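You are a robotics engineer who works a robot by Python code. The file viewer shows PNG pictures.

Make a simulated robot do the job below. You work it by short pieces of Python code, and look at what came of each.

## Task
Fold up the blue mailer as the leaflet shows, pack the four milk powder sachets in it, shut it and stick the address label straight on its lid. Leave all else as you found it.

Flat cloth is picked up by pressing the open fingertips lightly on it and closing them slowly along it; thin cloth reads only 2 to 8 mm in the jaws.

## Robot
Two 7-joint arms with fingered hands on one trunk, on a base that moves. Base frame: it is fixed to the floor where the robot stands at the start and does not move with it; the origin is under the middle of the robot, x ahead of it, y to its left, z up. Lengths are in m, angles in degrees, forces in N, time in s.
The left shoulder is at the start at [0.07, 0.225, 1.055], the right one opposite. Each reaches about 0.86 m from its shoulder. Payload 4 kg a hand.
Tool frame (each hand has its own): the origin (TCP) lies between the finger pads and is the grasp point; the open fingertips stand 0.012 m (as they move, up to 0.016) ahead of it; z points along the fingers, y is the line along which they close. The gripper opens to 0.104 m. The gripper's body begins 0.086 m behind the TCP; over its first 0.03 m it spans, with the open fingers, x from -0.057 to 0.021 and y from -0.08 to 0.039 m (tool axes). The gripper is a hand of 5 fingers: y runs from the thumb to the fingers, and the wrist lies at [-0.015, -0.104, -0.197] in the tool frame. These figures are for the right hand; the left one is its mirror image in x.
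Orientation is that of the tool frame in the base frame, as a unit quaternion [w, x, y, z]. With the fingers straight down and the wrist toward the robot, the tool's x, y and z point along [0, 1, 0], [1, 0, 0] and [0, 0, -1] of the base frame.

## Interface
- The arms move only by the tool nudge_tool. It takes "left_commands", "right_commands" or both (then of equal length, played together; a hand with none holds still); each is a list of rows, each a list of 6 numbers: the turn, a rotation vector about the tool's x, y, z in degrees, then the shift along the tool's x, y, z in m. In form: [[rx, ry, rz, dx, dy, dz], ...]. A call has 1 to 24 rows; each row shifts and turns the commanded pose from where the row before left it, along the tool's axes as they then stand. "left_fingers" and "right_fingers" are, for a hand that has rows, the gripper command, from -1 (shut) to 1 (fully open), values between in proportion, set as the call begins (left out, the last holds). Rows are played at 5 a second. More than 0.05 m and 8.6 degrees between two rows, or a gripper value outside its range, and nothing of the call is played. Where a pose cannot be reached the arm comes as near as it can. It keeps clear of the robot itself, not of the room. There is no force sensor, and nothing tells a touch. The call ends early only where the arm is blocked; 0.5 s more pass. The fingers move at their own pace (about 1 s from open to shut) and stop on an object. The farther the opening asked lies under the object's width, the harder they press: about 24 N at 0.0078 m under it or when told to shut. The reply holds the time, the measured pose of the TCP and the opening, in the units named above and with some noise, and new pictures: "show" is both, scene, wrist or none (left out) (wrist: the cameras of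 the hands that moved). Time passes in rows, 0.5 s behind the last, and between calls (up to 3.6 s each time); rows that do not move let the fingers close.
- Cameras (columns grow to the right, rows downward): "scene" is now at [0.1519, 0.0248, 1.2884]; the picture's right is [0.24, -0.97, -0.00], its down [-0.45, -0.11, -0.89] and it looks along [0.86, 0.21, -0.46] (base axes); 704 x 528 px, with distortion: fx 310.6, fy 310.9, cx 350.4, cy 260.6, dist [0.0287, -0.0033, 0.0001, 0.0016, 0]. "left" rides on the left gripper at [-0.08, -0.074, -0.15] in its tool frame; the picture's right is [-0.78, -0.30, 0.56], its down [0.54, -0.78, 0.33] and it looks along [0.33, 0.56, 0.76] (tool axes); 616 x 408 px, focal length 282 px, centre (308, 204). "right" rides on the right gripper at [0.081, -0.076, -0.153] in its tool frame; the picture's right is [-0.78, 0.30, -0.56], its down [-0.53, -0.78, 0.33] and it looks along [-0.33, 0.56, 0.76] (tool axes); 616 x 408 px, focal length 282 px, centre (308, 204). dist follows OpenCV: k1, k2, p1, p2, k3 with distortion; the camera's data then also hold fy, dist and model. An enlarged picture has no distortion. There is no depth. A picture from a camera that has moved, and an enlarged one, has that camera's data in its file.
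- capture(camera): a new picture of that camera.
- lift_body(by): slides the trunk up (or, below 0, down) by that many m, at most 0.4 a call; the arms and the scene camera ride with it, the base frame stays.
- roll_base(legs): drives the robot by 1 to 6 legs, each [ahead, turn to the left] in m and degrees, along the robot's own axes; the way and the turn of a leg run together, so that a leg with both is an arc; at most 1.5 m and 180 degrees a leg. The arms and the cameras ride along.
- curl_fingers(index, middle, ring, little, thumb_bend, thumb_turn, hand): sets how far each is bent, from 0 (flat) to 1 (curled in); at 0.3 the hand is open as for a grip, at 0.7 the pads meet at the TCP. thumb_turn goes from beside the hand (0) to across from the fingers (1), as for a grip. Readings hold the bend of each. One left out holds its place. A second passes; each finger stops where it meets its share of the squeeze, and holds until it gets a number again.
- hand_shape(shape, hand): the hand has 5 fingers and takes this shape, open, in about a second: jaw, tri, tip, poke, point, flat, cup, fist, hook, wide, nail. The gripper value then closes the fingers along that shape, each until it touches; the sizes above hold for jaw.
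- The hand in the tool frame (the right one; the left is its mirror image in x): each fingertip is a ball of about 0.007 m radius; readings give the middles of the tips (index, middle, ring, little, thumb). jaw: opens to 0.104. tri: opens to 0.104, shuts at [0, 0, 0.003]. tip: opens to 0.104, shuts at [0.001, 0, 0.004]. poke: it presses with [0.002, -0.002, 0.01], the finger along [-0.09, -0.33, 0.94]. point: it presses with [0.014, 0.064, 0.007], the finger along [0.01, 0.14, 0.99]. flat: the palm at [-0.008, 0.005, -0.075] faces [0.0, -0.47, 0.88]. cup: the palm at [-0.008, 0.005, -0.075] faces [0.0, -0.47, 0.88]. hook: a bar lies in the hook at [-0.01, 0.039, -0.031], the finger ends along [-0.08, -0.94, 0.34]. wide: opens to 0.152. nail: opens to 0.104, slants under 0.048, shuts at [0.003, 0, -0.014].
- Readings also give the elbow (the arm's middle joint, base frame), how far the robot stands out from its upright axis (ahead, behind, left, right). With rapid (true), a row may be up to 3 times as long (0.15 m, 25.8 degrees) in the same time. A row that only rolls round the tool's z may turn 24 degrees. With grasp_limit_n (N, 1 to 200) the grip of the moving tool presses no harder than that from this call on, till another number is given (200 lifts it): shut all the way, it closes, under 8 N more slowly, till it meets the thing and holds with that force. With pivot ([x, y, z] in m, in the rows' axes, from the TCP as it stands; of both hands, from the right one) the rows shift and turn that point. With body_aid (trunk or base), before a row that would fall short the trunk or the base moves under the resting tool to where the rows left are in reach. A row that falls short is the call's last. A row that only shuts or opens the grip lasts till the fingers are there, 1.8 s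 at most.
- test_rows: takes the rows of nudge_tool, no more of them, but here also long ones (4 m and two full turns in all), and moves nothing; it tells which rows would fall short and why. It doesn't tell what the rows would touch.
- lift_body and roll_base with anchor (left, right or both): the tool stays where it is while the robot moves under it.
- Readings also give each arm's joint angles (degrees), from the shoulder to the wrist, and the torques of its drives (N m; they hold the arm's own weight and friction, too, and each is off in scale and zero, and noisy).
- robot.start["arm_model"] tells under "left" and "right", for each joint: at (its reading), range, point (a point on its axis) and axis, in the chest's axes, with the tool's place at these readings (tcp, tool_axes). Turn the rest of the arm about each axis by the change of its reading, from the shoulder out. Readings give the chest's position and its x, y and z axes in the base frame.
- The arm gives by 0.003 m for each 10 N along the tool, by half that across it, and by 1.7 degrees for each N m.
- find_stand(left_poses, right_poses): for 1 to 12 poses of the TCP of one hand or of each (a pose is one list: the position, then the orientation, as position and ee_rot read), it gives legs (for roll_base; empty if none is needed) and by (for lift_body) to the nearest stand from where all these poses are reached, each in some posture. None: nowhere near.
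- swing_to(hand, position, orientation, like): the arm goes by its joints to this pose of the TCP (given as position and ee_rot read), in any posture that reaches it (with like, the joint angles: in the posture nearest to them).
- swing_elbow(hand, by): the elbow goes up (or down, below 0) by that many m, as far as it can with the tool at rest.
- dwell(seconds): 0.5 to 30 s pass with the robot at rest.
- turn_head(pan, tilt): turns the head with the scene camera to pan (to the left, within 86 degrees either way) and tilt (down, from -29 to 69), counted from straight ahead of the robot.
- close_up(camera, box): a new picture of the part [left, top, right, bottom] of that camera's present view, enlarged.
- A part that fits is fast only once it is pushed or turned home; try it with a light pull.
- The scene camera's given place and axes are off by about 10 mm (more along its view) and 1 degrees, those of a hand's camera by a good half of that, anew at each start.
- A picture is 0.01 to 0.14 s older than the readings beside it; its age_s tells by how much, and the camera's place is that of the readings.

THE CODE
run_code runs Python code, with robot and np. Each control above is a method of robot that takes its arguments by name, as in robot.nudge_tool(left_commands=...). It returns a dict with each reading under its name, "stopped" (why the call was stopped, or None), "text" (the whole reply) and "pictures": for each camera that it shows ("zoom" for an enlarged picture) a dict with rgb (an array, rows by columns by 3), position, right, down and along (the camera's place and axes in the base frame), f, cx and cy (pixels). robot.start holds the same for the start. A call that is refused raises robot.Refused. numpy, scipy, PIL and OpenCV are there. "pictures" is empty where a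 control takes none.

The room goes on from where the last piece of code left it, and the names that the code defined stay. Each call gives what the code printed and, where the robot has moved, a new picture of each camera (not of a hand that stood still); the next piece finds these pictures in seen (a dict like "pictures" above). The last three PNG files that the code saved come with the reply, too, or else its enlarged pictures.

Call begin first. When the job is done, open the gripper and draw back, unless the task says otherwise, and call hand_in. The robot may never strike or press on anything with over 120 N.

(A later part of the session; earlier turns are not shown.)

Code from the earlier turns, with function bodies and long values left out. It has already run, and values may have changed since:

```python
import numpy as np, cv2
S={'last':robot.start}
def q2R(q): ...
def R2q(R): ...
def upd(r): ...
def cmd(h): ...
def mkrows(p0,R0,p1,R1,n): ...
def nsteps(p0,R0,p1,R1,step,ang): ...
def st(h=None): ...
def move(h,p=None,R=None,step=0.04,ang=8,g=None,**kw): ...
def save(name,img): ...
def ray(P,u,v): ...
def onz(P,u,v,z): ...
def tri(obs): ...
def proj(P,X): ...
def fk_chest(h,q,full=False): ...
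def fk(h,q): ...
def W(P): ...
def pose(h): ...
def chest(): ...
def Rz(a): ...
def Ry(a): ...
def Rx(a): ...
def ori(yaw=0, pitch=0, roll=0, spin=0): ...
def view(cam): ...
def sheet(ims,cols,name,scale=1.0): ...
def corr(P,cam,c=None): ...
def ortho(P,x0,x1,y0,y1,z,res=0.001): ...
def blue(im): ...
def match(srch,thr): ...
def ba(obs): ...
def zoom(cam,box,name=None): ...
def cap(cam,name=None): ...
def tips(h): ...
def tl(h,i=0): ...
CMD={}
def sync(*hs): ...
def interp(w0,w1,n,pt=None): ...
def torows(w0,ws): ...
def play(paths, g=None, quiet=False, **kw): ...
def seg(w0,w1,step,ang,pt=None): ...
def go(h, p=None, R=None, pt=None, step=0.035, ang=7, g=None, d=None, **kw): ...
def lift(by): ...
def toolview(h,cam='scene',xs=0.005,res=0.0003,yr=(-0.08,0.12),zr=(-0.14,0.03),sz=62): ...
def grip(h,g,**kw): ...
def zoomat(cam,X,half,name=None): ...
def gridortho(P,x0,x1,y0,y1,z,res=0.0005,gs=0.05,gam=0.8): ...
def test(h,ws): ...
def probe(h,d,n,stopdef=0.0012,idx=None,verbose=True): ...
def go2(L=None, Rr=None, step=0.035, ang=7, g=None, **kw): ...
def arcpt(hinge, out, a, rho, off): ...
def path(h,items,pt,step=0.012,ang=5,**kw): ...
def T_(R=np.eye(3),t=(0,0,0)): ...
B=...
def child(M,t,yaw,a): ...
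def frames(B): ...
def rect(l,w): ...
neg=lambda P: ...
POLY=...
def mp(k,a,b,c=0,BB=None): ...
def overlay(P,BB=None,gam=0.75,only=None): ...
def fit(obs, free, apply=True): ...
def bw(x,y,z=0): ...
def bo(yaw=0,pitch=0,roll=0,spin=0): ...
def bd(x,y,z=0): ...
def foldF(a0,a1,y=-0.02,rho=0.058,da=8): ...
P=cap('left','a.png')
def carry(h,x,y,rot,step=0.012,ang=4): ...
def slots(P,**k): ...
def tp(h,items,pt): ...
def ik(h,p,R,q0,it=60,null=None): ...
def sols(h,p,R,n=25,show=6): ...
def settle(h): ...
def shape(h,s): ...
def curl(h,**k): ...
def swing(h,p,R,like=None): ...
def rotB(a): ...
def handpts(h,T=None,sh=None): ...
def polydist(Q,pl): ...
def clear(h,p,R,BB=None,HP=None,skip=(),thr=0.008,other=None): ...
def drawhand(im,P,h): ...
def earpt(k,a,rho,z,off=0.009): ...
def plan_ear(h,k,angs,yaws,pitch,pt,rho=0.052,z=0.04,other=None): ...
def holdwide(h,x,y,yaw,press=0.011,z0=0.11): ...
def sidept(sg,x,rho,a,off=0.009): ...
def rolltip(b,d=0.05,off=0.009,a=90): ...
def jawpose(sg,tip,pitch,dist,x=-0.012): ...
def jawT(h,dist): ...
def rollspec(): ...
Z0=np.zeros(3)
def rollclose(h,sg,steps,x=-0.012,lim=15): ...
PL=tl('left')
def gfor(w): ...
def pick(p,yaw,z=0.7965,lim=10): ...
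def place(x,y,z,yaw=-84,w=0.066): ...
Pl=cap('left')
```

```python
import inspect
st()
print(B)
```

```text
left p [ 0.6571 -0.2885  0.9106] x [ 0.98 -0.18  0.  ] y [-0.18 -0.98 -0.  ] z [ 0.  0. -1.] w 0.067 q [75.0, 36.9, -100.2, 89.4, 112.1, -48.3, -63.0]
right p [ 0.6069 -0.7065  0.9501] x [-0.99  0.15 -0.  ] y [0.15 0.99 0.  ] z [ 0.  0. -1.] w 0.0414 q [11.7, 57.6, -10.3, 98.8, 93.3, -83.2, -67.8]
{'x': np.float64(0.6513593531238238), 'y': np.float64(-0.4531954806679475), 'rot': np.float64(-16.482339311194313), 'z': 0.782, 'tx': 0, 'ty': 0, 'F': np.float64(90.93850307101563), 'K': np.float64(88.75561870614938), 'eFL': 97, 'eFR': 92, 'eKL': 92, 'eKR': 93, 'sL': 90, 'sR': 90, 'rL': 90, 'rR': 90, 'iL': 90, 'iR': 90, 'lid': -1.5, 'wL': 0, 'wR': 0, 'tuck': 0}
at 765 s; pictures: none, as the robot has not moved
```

```python
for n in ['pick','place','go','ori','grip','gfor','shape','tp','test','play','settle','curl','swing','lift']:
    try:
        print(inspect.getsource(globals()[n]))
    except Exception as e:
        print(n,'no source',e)
P=cap('scene'); save('a',P['rgb']); 
PL=cap('left'); save('b',PL['rgb'])
save('c',gridortho(P,0.48,0.9,-0.3,0.1,0.798,res=0.0006))
```

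```text
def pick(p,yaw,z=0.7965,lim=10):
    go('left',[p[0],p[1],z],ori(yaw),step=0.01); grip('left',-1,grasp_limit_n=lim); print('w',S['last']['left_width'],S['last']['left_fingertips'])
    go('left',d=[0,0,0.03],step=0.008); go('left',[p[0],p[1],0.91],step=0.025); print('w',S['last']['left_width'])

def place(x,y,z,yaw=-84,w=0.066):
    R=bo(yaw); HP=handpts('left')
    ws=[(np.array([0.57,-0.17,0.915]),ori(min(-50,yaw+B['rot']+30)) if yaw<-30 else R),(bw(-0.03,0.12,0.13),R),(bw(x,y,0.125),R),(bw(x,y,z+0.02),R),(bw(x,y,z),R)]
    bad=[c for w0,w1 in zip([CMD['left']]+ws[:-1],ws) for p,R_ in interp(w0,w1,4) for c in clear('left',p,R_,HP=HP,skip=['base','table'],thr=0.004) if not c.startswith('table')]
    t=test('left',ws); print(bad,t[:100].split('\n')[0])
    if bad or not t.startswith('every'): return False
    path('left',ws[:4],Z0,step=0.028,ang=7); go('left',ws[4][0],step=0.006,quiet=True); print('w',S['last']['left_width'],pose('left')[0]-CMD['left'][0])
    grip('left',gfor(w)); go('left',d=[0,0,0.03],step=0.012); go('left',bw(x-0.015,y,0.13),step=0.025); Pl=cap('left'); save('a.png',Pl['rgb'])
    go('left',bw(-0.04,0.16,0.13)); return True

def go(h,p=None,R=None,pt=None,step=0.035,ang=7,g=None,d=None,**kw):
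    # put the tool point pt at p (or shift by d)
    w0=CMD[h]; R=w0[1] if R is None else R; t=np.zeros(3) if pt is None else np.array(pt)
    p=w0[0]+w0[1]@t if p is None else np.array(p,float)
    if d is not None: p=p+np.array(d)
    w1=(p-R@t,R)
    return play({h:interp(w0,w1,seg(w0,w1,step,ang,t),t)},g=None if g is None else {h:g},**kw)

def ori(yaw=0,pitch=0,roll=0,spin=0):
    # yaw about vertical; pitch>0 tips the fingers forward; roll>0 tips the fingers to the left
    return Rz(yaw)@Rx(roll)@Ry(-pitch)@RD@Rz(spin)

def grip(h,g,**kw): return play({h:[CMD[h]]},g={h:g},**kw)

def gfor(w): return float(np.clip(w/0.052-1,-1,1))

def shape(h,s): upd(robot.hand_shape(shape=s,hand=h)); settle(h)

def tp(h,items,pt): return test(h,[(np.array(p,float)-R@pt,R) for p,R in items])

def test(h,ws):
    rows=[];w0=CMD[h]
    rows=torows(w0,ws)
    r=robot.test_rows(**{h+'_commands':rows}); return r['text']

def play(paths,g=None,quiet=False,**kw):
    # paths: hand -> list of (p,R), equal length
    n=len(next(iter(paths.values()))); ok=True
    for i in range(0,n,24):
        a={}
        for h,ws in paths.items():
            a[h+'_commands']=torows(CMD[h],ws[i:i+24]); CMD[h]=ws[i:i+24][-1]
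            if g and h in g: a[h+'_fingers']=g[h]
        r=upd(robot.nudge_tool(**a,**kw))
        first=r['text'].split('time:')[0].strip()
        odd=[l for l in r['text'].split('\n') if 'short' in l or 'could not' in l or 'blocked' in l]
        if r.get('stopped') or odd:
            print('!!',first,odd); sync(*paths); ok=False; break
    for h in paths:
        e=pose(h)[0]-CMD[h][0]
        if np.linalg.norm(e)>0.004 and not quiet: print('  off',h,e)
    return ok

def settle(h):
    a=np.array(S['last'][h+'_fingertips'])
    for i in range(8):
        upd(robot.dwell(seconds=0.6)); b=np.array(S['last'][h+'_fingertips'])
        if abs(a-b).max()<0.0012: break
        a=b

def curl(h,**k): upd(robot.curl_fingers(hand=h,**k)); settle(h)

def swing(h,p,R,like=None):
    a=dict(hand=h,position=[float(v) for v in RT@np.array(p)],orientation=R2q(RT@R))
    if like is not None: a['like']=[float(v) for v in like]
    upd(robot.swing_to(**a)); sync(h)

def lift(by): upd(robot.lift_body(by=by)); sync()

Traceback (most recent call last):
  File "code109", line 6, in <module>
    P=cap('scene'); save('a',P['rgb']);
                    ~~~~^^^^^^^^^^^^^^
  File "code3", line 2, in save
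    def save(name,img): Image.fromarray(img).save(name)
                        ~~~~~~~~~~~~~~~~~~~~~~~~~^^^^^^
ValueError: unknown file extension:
at 765 s; pictures: none, as the robot has not moved
```

```python
P=cap('scene'); save('a.png',P['rgb']); 
PL=cap('left'); save('b.png',PL['rgb'])
save('c.png',gridortho(P,0.48,0.9,-0.3,0.1,0.798,res=0.0006))
```

```text
at 765 s; pictures: a.png, b.png, c.png
```

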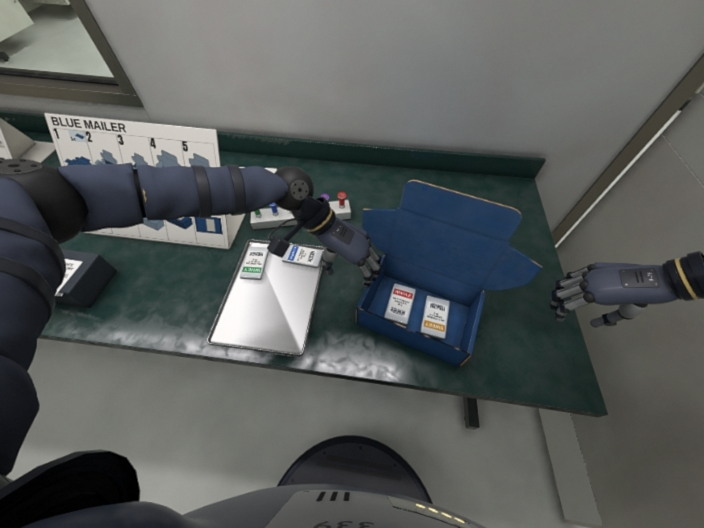

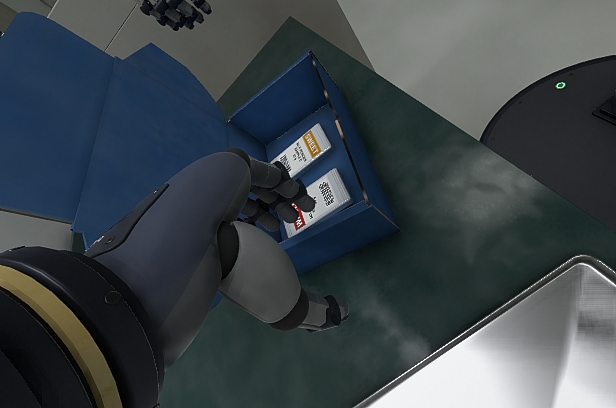

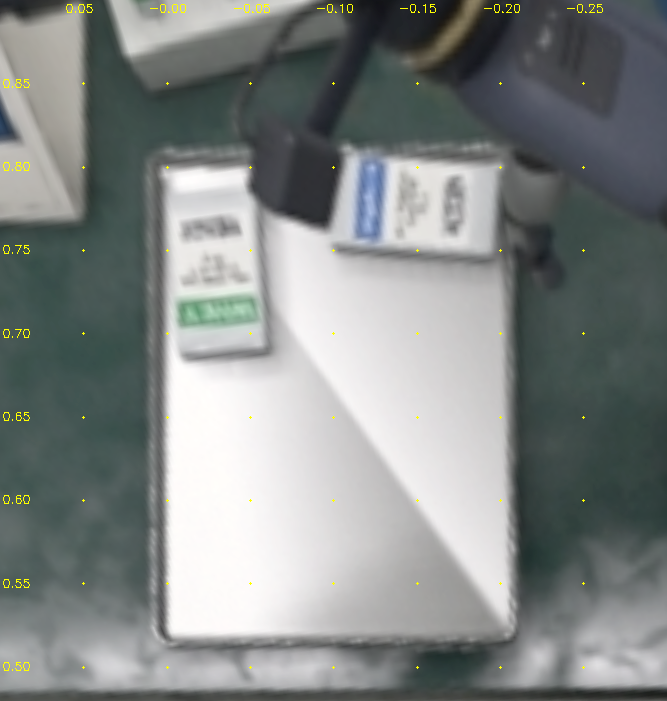

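```python
ws=[(np.array([0.60,-0.17,0.915]),ori(-55)),(np.array([0.70,-0.06,0.89]),ori(-5)),(np.array([0.737,-0.036,0.84]),ori(4))]
print(test('left',ws+[(np.array([0.737,-0.036,0.805]),ori(4)),(np.array([0.67,-0.10,0.805]),ori(4))]))
path('left',ws,Z0,step=0.03,ang=7,g={'left':gfor(0.04)})
st(); print(S['last']['left_fingertips'])
PL=cap('left'); save('b.png',PL['rgb'])
save('c.png',gridortho(PL,0.6,0.9,-0.3,0.1,0.798,res=0.0006))
```

```text
every row is in reach
left fingertips at the last pose, as now bent (base frame): [[0.716, 0.048, 0.801], [0.712, 0.063, 0.801], [0.707, 0.08, 0.805], [0.705, 0.095, 0.817], [0.637, 0.03, 0.803]]
left p [ 0.7364 -0.0373  0.8404] x [-0.06  1.   -0.01] y [ 1.    0.06 -0.  ] z [-0.   -0.01 -1.  ] w 0.0409 q [58.9, 57.8, -92.9, 91.7, 31.8, -39.9, 68.7]
right p [ 0.6065 -0.7059  0.9504] x [-0.99  0.15 -0.  ] y [0.15 0.99 0.  ] z [ 0.  0. -1.] w 0.0414 q [11.6, 57.6, -10.3, 98.8, 93.2, -83.2, -67.9]
[[-0.0049, 0.0273, 0.0038], [0.0105, 0.0273, 0.0035], [0.0278, 0.0272, 0.0013], [0.0434, 0.0301, -0.0118], [0.0, -0.0279, 0.0031]]
at 769 s; pictures: scene, left, b.png, c.png
```

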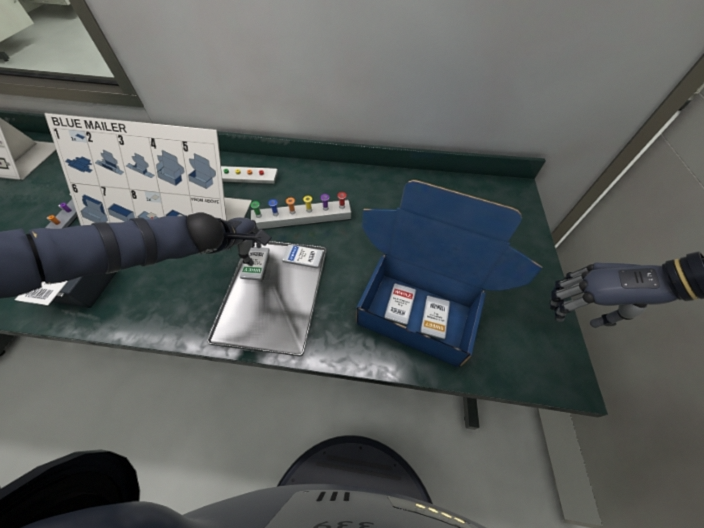

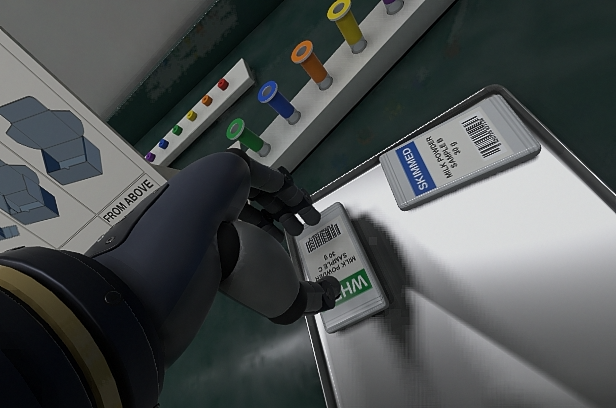

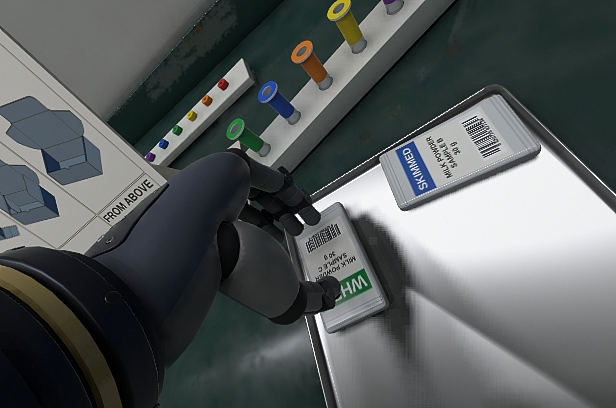

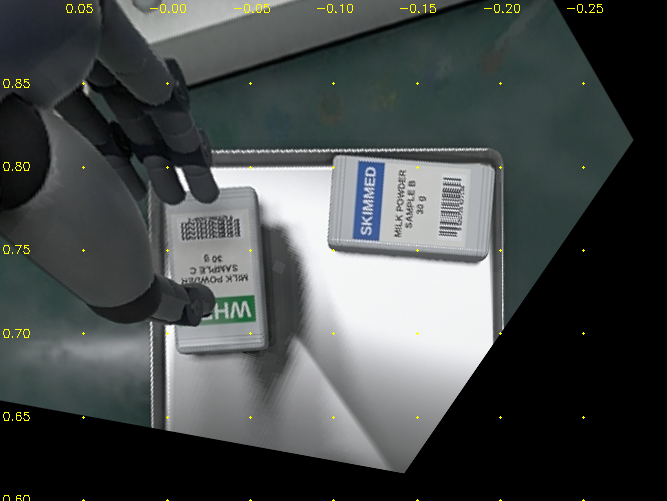

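```python
go('left',[0.737,-0.035,0.818],step=0.012)
for z in (0.812,0.809,0.806):
    go('left',[0.737,-0.035,z],quiet=True); print(z,(pose('left')[0]-CMD['left'][0]).round(4),np.array(S['last']['left_fingertips'])[[0,1,4],1:].ravel(),S['last']['left_joint torques'][:4])
go('left',d=[-0.02,-0.02,0],step=0.006,quiet=True); print((pose('left')[0]-CMD['left'][0]).round(4))
PL=cap('left')
save('c.png',gridortho(PL,0.6,0.9,-0.3,0.1,0.798,res=0.0006))
```

```text
0.812 [-0.0004  0.001  -0.0006] [ 0.0273  0.0038  0.0273  0.0035 -0.0279  0.0031] [7.92, 3.8, 7.13, 0.83]
0.809 [ 0.0005  0.0007 -0.0004] [ 0.0273  0.0038  0.0273  0.0035 -0.0279  0.0031] [7.82, 3.94, 7.2, 0.76]
0.806 [0.0016 0.0004 0.0012] [ 0.0265  0.0046  0.0273  0.0035 -0.0279  0.0031] [6.91, 3.72, 5.99, 0.84]
[ 0.0013 -0.0003  0.0019]
at 773 s; pictures: scene, left, c.png
```

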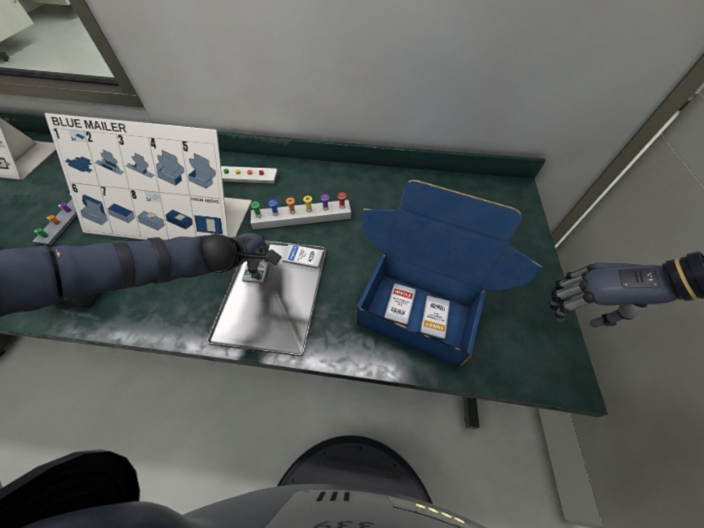

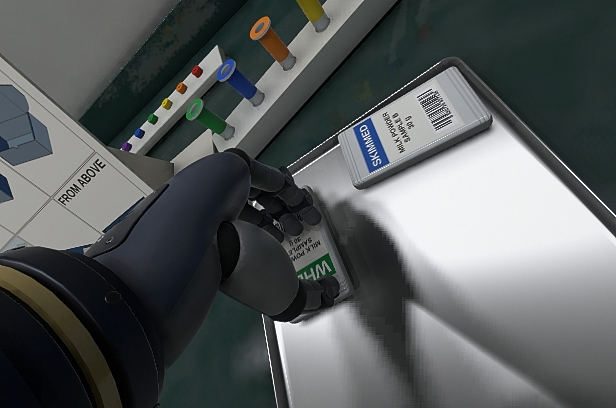

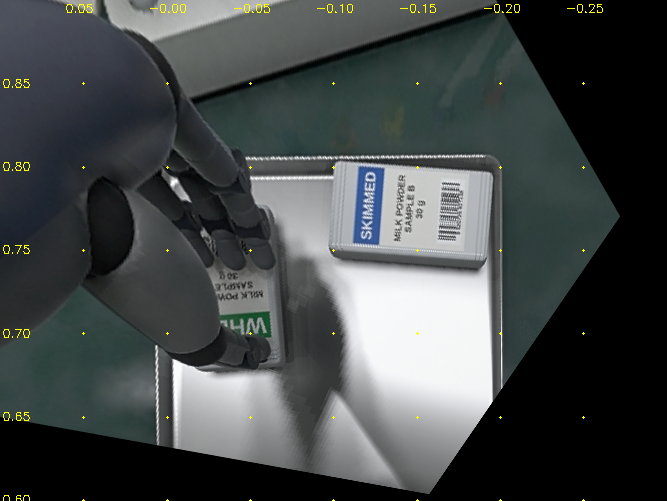

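```python
go('left',d=[0,0,0.03],step=0.012); go('left',[0.737,-0.036,0.84])
PL=cap('left')
save('c.png',gridortho(PL,0.6,0.9,-0.3,0.1,0.798,res=0.0006))
P=cap('scene');save('d.png',gridortho(P,0.48,0.9,-0.3,0.1,0.798,res=0.0006))
```

```text
at 775 s; pictures: scene, left, c.png, d.png
```

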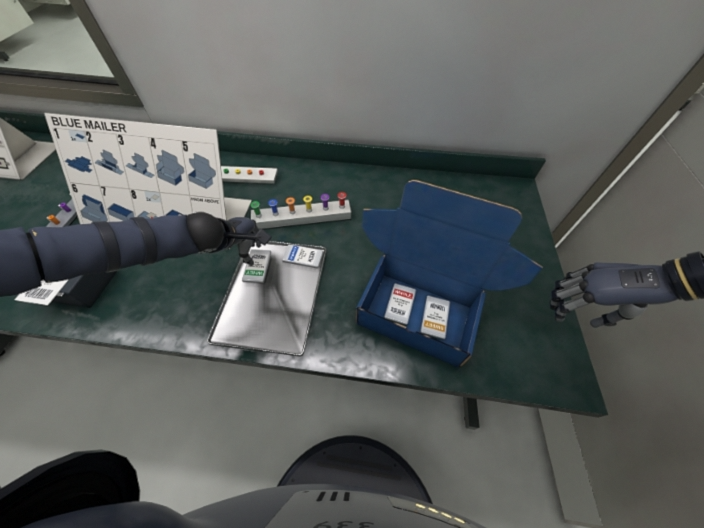

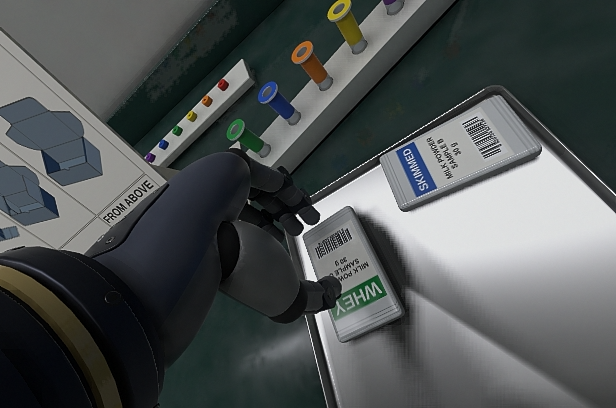

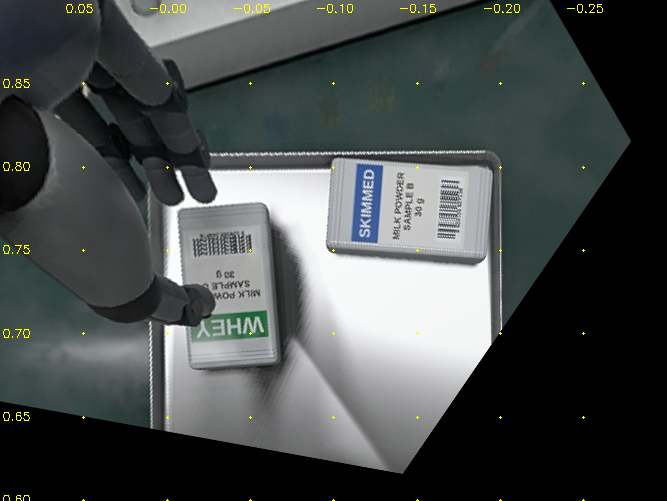

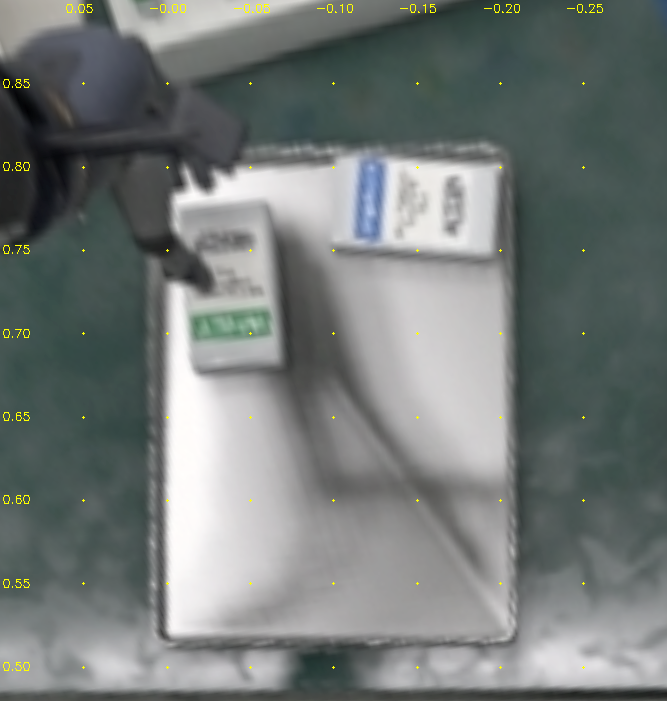

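```python
def drag(p0,p1,yaw,z=0.807):
    go('left',[p0[0],p0[1],0.82],ori(yaw),step=0.02); go('left',[p0[0],p0[1],z],step=0.007,quiet=True)
    go('left',[p1[0],p1[1],z],step=0.006,quiet=True); print((pose('left')[0]-CMD['left'][0]).round(4)); go('left',d=[0,0,0.015],step=0.015)
drag((0.730,-0.031),(0.722,-0.060),4)
print(test('left',[(np.array([0.79,-0.155,0.82]),ori(-45))]))
go('left',[0.737,-0.036,0.84],ori(4))
PL=cap('left')
save('c.png',gridortho(PL,0.6,0.9,-0.3,0.1,0.798,res=0.0006))
```

```text
[ 0.     -0.0007  0.0011]
every row is in reach
left fingertips at the last pose, as now bent (base frame): [[0.824, -0.007, 0.816], [0.833, 0.007, 0.816], [0.843, 0.021, 0.819], [0.852, 0.033, 0.832], [0.781, 0.028, 0.817]]
at 779 s; pictures: scene, c.png
```

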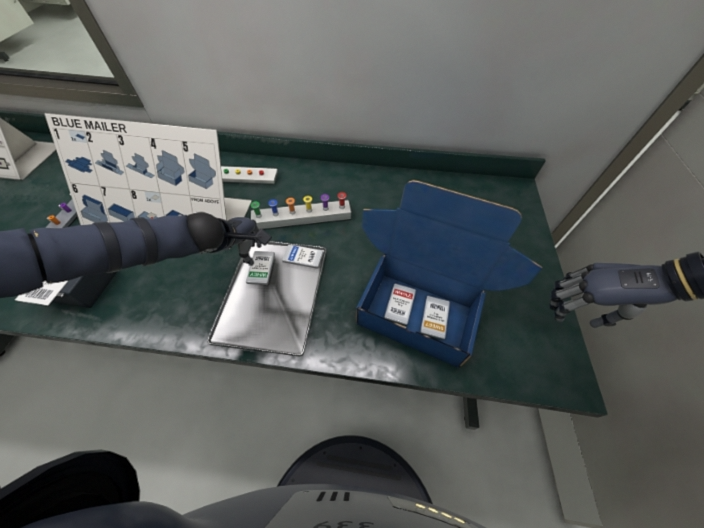

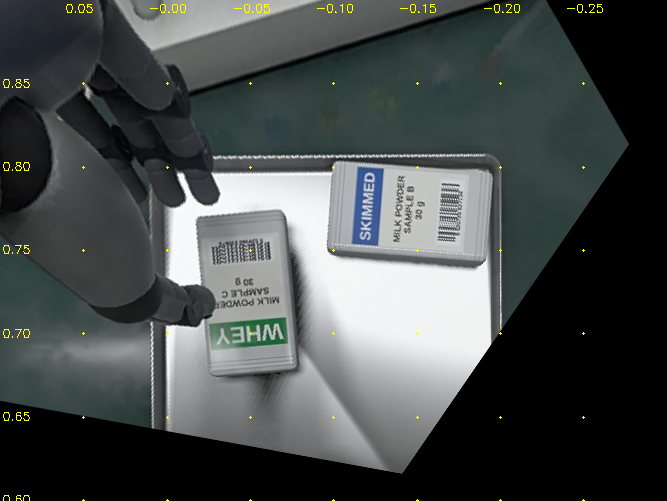

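```python
ws=[(np.array([0.70,-0.07,0.85]),ori(-40)),(np.array([0.718,-0.049,0.83]),ori(-86))]
print(test('left',ws+[(np.array([0.718,-0.049,0.797]),ori(-86)),(np.array([0.718,-0.049,0.91]),ori(-86))]))
p,R=ws[-1]; HP=handpts('left'); X=p+HP[0]@R.T; i=(X[:,0]+HP[1]).argmax(); print(X[i],HP[2][i]); print([ (X[j].round(3),HP[2][j]) for j in range(len(X)) if HP[2][j] in('wrist','cam')])
```

```text
every row is in reach
left fingertips at the last pose, as now bent (base frame): [[0.714, 0.074, 0.906], [0.73, 0.079, 0.906], [0.747, 0.082, 0.909], [0.762, 0.086, 0.922], [0.705, 0.129, 0.907]]
[ 0.7606 -0.0711  0.916 ] palm
[(array([0.728, 0.018, 0.976]), 'wrist'), (array([0.727, 0.037, 1.001]), 'wrist'), (array([0.726, 0.056, 1.027]), 'wrist'), (array([0.726, 0.056, 1.027]), 'wrist'), (array([0.627, 0.028, 0.993]), 'cam'), (array([0.692, 0.034, 1.   ]), 'cam'), (array([0.671, 0.032, 0.998]), 'cam'), (array([0.649, 0.03 , 0.995]), 'cam'), (array([0.627, 0.028, 0.993]), 'cam')]
at 779 s; pictures: scene
```

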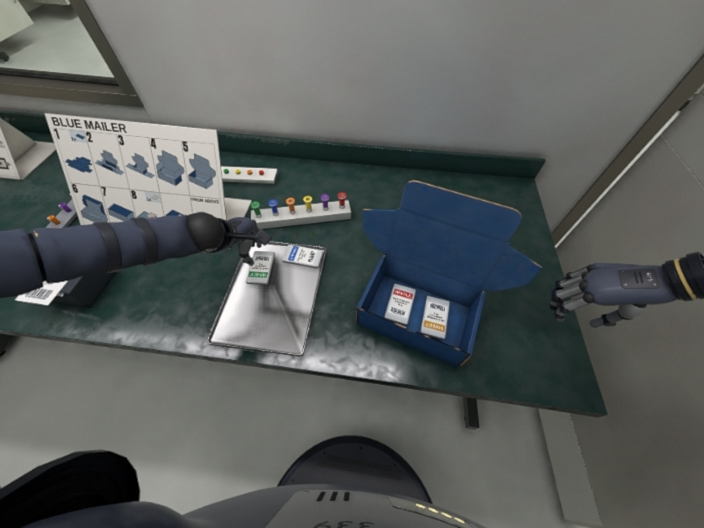

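```python
path('left',ws,Z0,step=0.03,ang=7,g={'left':gfor(0.066)})
PL=cap('left'); im=PL['rgb'].copy()
T=np.array(S['last']['left_fingertips']); p,R=pose('left')
o=gridortho(PL,0.62,0.84,-0.2,0.05,0.798,res=0.0004)
for t in T:
    X=p+R@t; cv2.circle(o,(int((0.05-X[1])/0.0004),int((0.84-X[0])/0.0004)),int(0.007/0.0004),(255,0,0),1)
save('c.png',o); st()
```

```text
left p [ 0.7172 -0.0489  0.8295] x [ 1.    0.07 -0.  ] y [ 0.07 -1.    0.  ] z [-0. -0. -1.] w 0.0661 q [62.4, 47.4, -91.9, 57.1, 129.2, -58.8, -97.6]
right p [ 0.6067 -0.7073  0.9506] x [-0.99  0.15 -0.  ] y [0.15 0.99 0.  ] z [ 0.  0. -1.] w 0.0414 q [11.7, 57.7, -10.2, 98.9, 93.4, -83.3, -67.7]
at 782 s; pictures: scene, left, c.png
```

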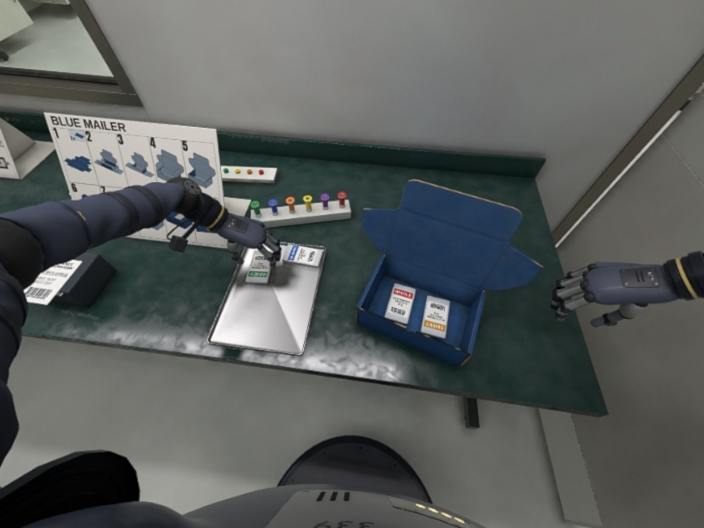

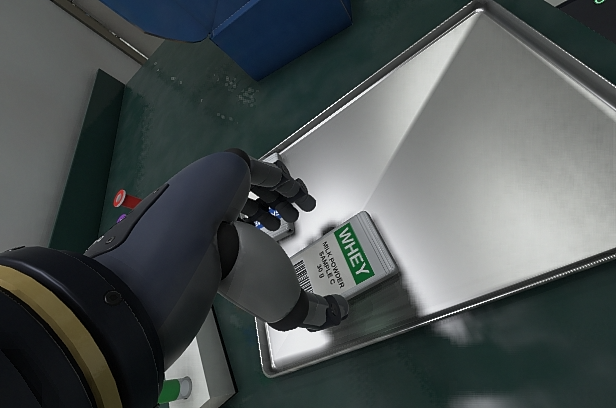

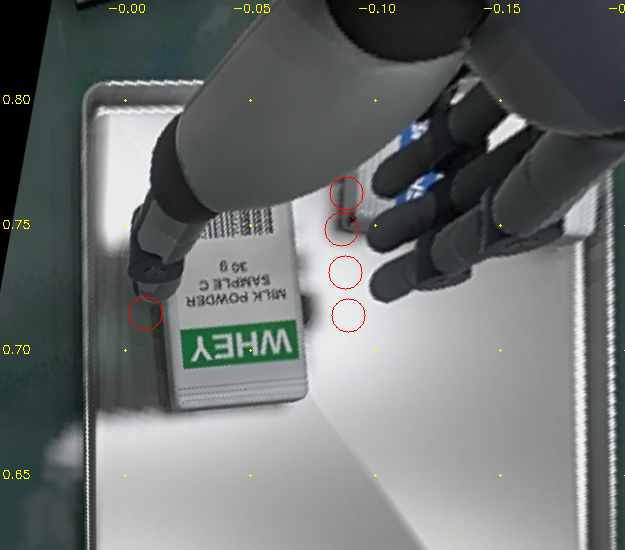

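```python
P2=cap('scene')
a=P['rgb'][90:260,20:270]; b=P2['rgb'][90:260,20:270]
d=np.abs(a.astype(int)-b).clip(0,85).astype(np.uint8)*3
save('c.png',cv2.resize(np.hstack([a,b,d]),None,fx=2,fy=2))
print(P['position'],P2['position'],S['last']['left_elbow'] if 'left_elbow' in S['last'] else S['last'].keys())
print(tri([(P,(218,129))]) if False else onz(P,(230,248),0.78))
```

```text
[ 0.3139 -0.3381  1.4676] [ 0.3143 -0.3381  1.4662] [0.4267, 0.1859, 1.1768]
Traceback (most recent call last):
  File "code117", line 6, in <module>
    print(tri([(P,(218,129))]) if False else onz(P,(230,248),0.78))
                                             ~~~^^^^^^^^^^^^^^^^^^
TypeError: onz() missing 1 required positional argument: 'z'
at 782 s; pictures: c.png
```

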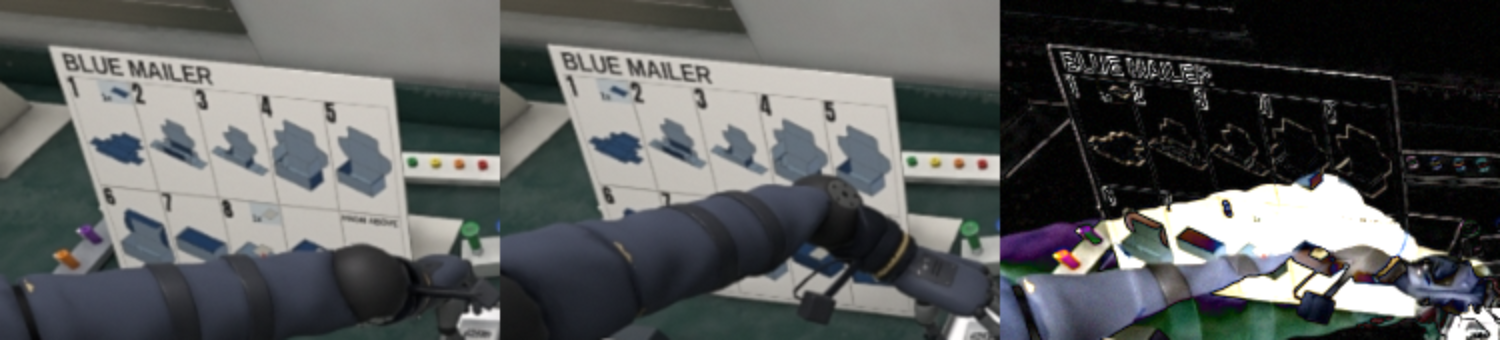

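```python
go('left',[0.713,-0.045,0.825])
pick([0.713,-0.045],-86)
Pl=cap('left'); save('b.png',Pl['rgb'])
```

```text
w 0.052 [[-0.0055, 0.033, 0.005], [0.0112, 0.0338, 0.0032], [0.0281, 0.0323, 0.001], [0.0433, 0.0308, -0.0115], [-0.001, -0.0345, 0.0033]]
w 0.0504
at 788 s; pictures: scene, left, b.png
```

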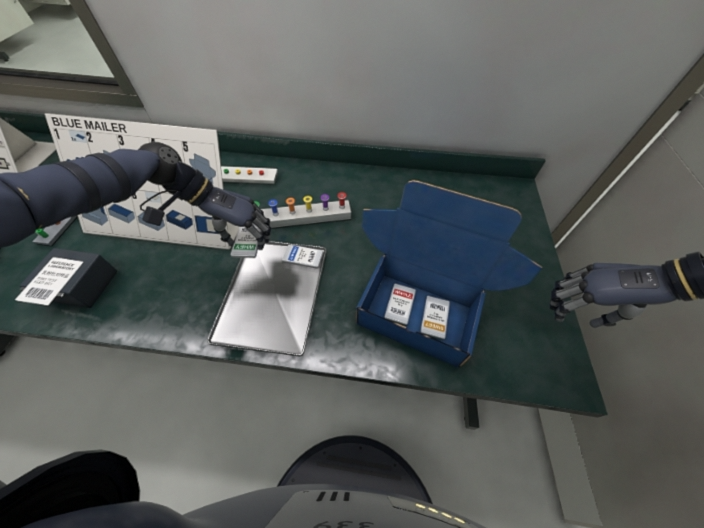

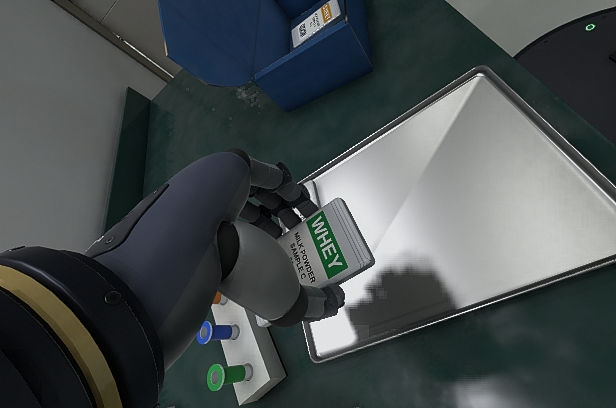

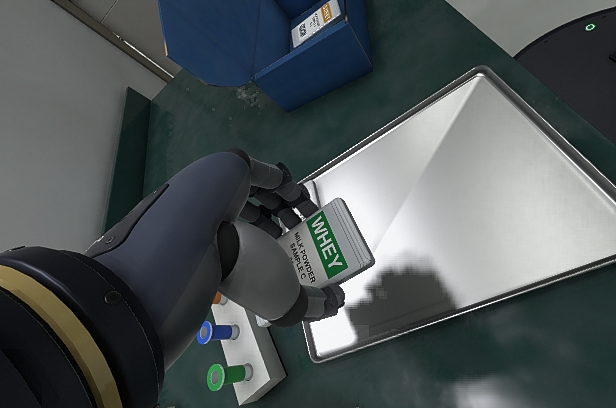

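```python
print(place(0.0,-0.040,0.031))
```

```text
[] every row is in reach
w 0.0509 [-0.0009  0.0006 -0.0002]
True
at 799 s; pictures: scene, left, a.png
```

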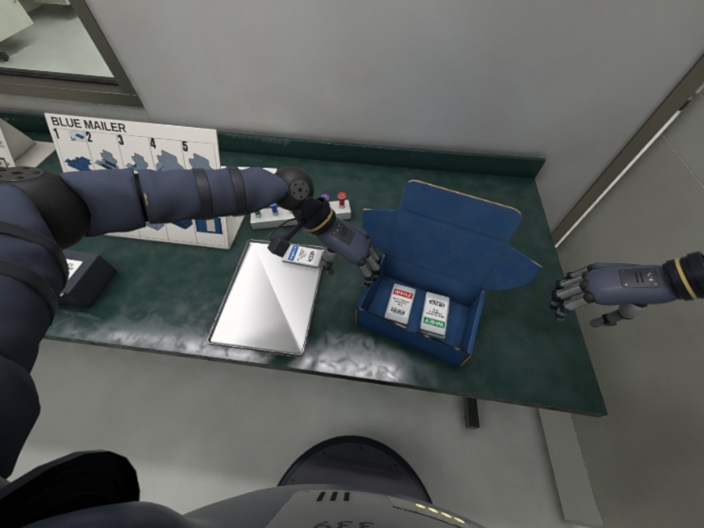

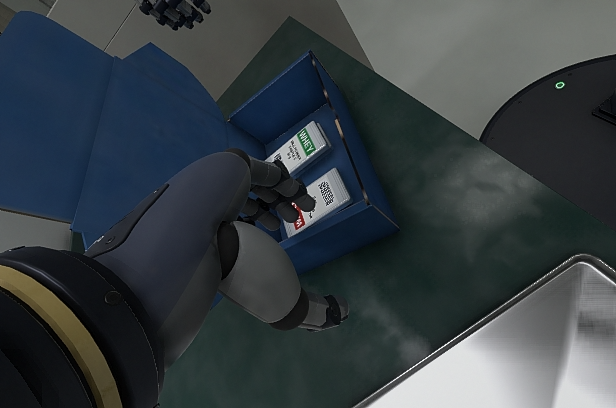

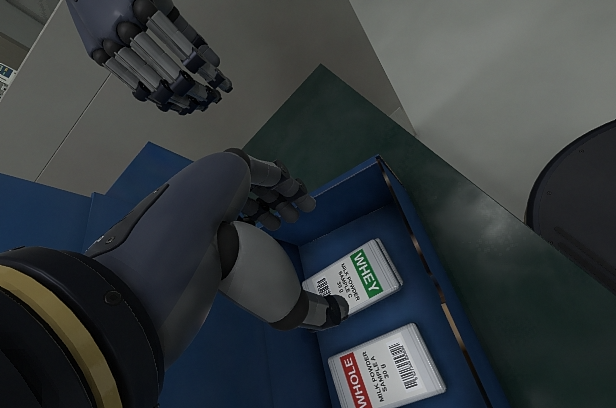

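```python
ws=[(np.array([0.60,-0.17,0.915]),ori(-55)),(np.array([0.72,-0.13,0.88]),ori(-15)),(np.array([0.782,-0.153,0.83]),ori(-3))]
print(test('left',ws+[(np.array([0.782,-0.153,0.805]),ori(-3)),(np.array([0.73,-0.15,0.805]),ori(-3))]))
path('left',ws,Z0,step=0.03,ang=7,g={'left':gfor(0.006)})
print(S['last']['left_fingertips'])
drag((0.783,-0.153),(0.756,-0.148),-3)
drag((0.773,-0.151),(0.746,-0.146),-3)
go('left',[0.737,-0.08,0.84],ori(-3))
PL=cap('left')
save('c.png',gridortho(PL,0.6,0.9,-0.3,0.1,0.798,res=0.0006))
```

```text
every row is in reach
left fingertips at the last pose, as now bent (base frame): [[0.785, 0.006, 0.801], [0.782, 0.022, 0.801], [0.781, 0.038, 0.804], [0.781, 0.053, 0.818], [0.704, -0.001, 0.802]]
[[-0.0057, 0.0098, 0.0049], [0.0111, 0.0101, 0.0036], [0.0272, 0.0111, 0.001], [0.0425, 0.013, -0.0122], [0.0, -0.0113, 0.0028]]
[-0.0003  0.0002  0.0009]
[-0.0004 -0.0006  0.0019]
at 811 s; pictures: scene, left, c.png
```

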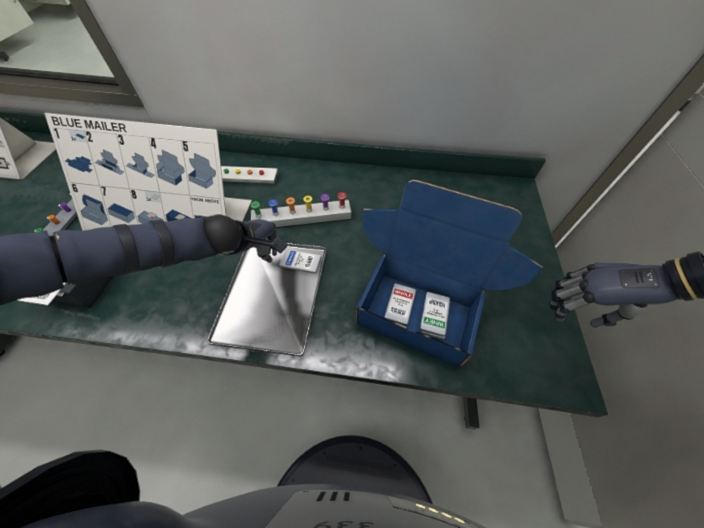

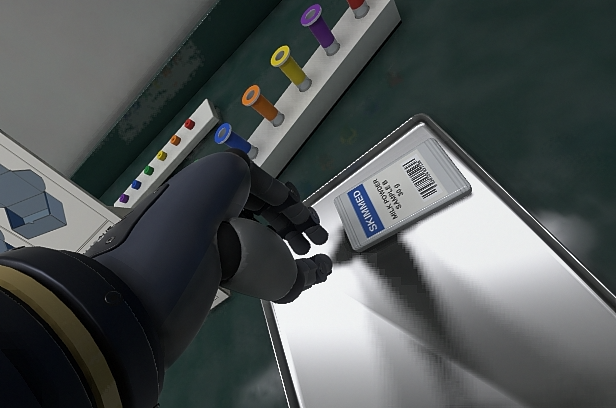

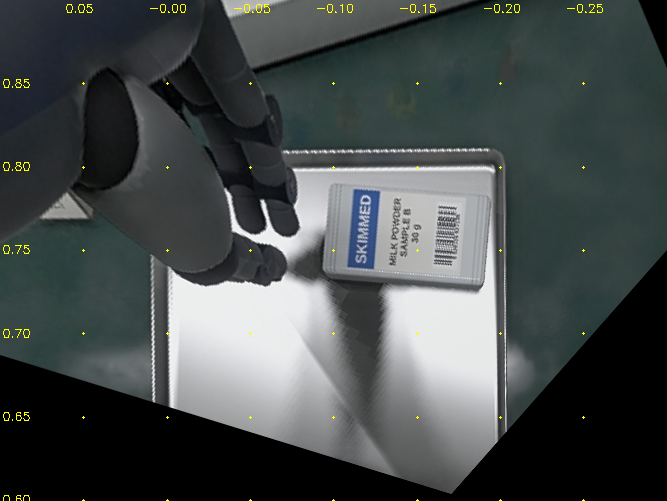

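```python
drag((0.767,-0.149),(0.740,-0.146),-3)
go('left',[0.752,-0.152,0.83],ori(-4),g=gfor(0.066)); settle('left')
def tipview(x0,x1,y0,y1,z=0.798,h='left',res=0.0004):
    PL=cap(h); T=np.array(S['last'][h+'_fingertips']); p,R=pose(h)
    o=gridortho(PL,x0,x1,y0,y1,z,res=res)
    for t in T:
        X=p+R@t; cv2.circle(o,(int((y1-X[1])/res),int((x1-X[0])/res)),int(0.007/res),(255,0,0),1)
    save('c.png',o)
tipview(0.64,0.86,-0.26,-0.02)
```

```text
[0.0001 0.0004 0.0017]
at 817 s; pictures: scene, left, c.png
```

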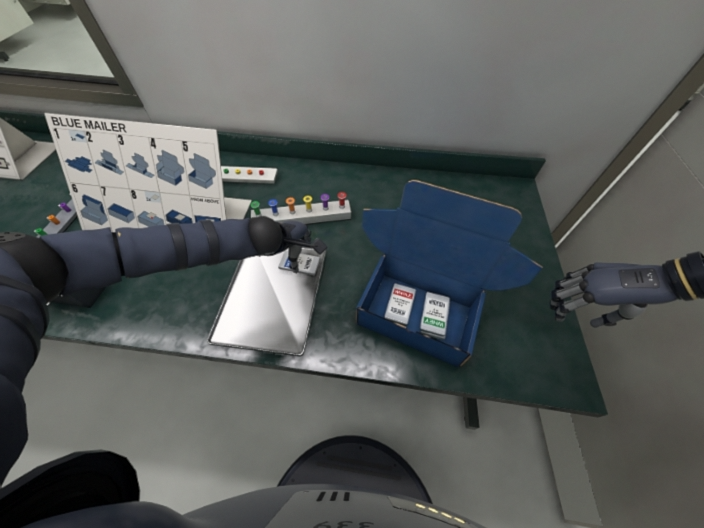

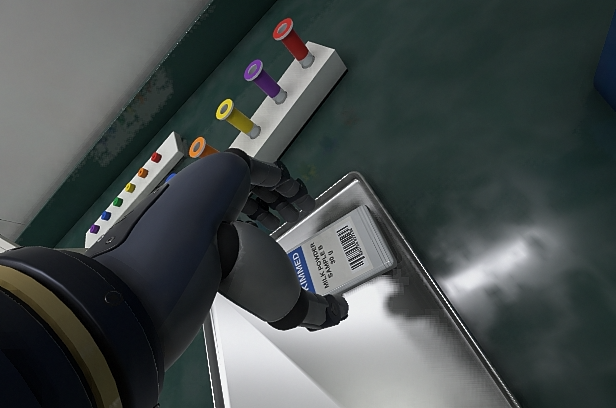

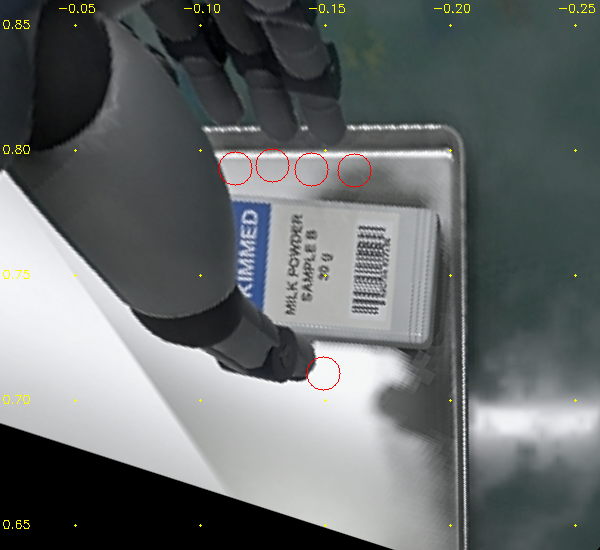

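```python
pick([0.751,-0.152],-4)
Pl=cap('left'); save('b.png',Pl['rgb'])
if S['last']['left_width']>0.045: print(place(0.003,0.041,0.031))
```

```text
w 0.052 [[-0.0066, 0.0314, 0.0039], [0.0109, 0.033, 0.0031], [0.0283, 0.0331, 0.0009], [0.0428, 0.0434, -0.0114], [-0.0006, -0.0344, 0.0028]]
w 0.051
[] every row is in reach
w 0.0507 [-0.0007  0.0001  0.0005]
True
at 833 s; pictures: scene, left, b.png, a.png
```

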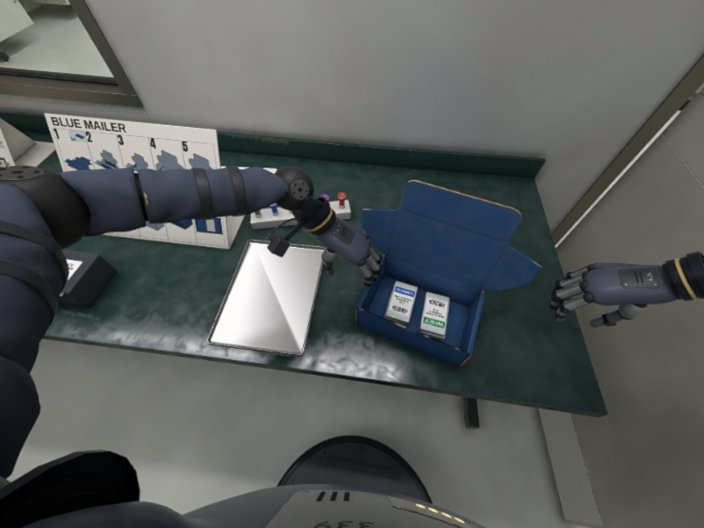

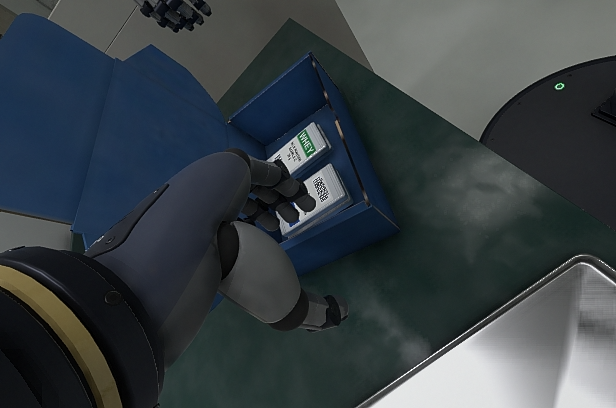

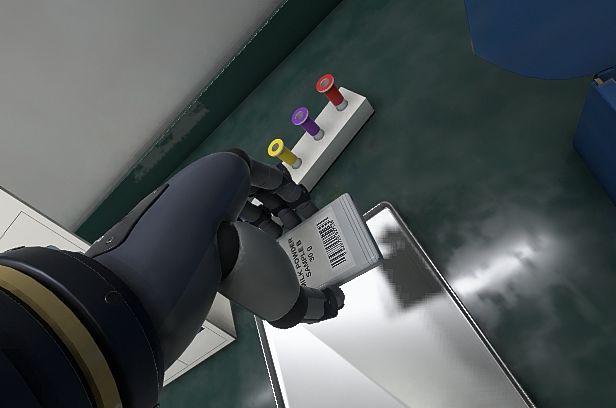

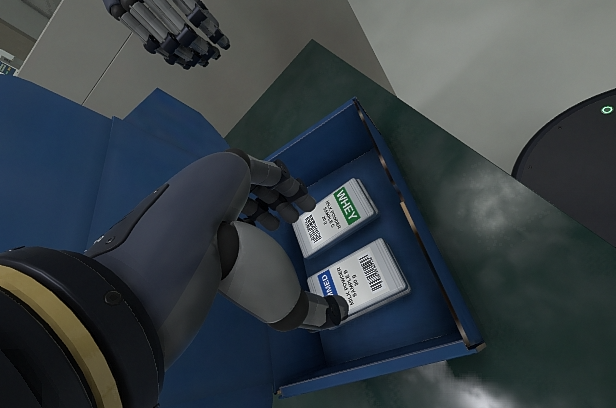

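```python
go('left',[0.50,-0.20,0.93],ori(-50))
P=cap('scene'); save('a.png',overlay(P))
z=zoom('scene',[60,170,240,260]); save('b.png',z['rgb'])
z2=zoomat('scene',mp('lid',0.06,0),105); save('c.png',overlay(z2))
print(POLY); st(); print(chest())
```

```text
{'base': [(-0.077, -0.121), (0.077, -0.121), (0.077, 0.121), (-0.077, 0.121)], 'F': [(0, -0.118), (0.081, -0.118), (0.081, -0.011), (0.071, 0), (0.081, 0.011), (0.081, 0.118), (0, 0.118)], 'K': [(0, -0.118), (0.081, -0.118), (0.081, 0.118), (0, 0.118)], 'eFL': [(0, 0.002), (0.072, 0.002), (0.072, 0.062), (0.047, 0.075), (0, 0.079)], 'eFR': [(0, -0.002), (0.072, -0.002), (0.072, -0.062), (0.047, -0.075), (0, -0.079)], 'eKL': [(0, -0.002), (0.072, -0.002), (0.072, -0.062), (0.047, -0.075), (0, -0.079)], 'eKR': [(0, 0.002), (0.072, 0.002), (0.072, 0.062), (0.047, 0.075), (0, 0.079)], 'sL': [(0, -0.078), (0.0815, -0.078), (0.0815, 0.078), (0, 0.078)], 'sR': [(0, -0.078), (0.0815, -0.078), (0.0815, 0.078), (0, 0.078)], 'rL': [(0, -0.075), (0.006, -0.075), (0.006, 0.075), (0, 0.075)], 'rR': [(0, -0.075), (0.006, -0.075), (0.006, 0.075), (0, 0.075)], 'iL': [(0, -0.074), (0.079, -0.071), (0.079, 0.071), (0, 0.074)], 'iR': [(0, -0.074), (0.079, -0.071), (0.079, 0.071), (0, 0.074)], 'lid': [(0, -0.11), (0.148, -0.11), (0.148, 0.11), (0, 0.11)], 'tuck': [(0, -0.105), (0.058, -0.105), (0.07, -0.099), (0.075, -0.087), (0.075, 0.087), (0.07, 0.099), (0.058, 0.105), (0, 0.105)], 'wL': [(0, -0.001), (0.015, -0.003), (0.035, -0.016), (0.055, -0.038), (0.072, -0.064), (0.072, -0.116), (0, -0.142)], 'wR': [(0, 0.001), (0.015, 0.003), (0.035, 0.016), (0.055, 0.038), (0.072, 0.064), (0.072, 0.116), (0, 0.142)]}
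left p [ 0.499  -0.1999  0.93  ] x [ 0.77  0.64 -0.  ] y [ 0.64 -0.77  0.  ] z [-0. -0. -1.] w 0.0647 q [60.3, 72.3, -100.5, 139.8, 31.6, -40.8, 36.4]
right p [ 0.6064 -0.7078  0.95  ] x [-0.99  0.15 -0.  ] y [0.15 0.99 0.  ] z [ 0.  0. -1.] w 0.0414 q [11.6, 57.6, -10.3, 98.8, 93.2, -83.2, -67.9]
(array([ 0.1752, -0.3643,  1.2899]), array([[ 1.    ,  0.0009,  0.0004],
       [-0.0009,  1.    , -0.0001],
       [-0.0003,  0.0001,  1.    ]]))
at 835 s; pictures: scene, left, a.png, b.png, c.png
```

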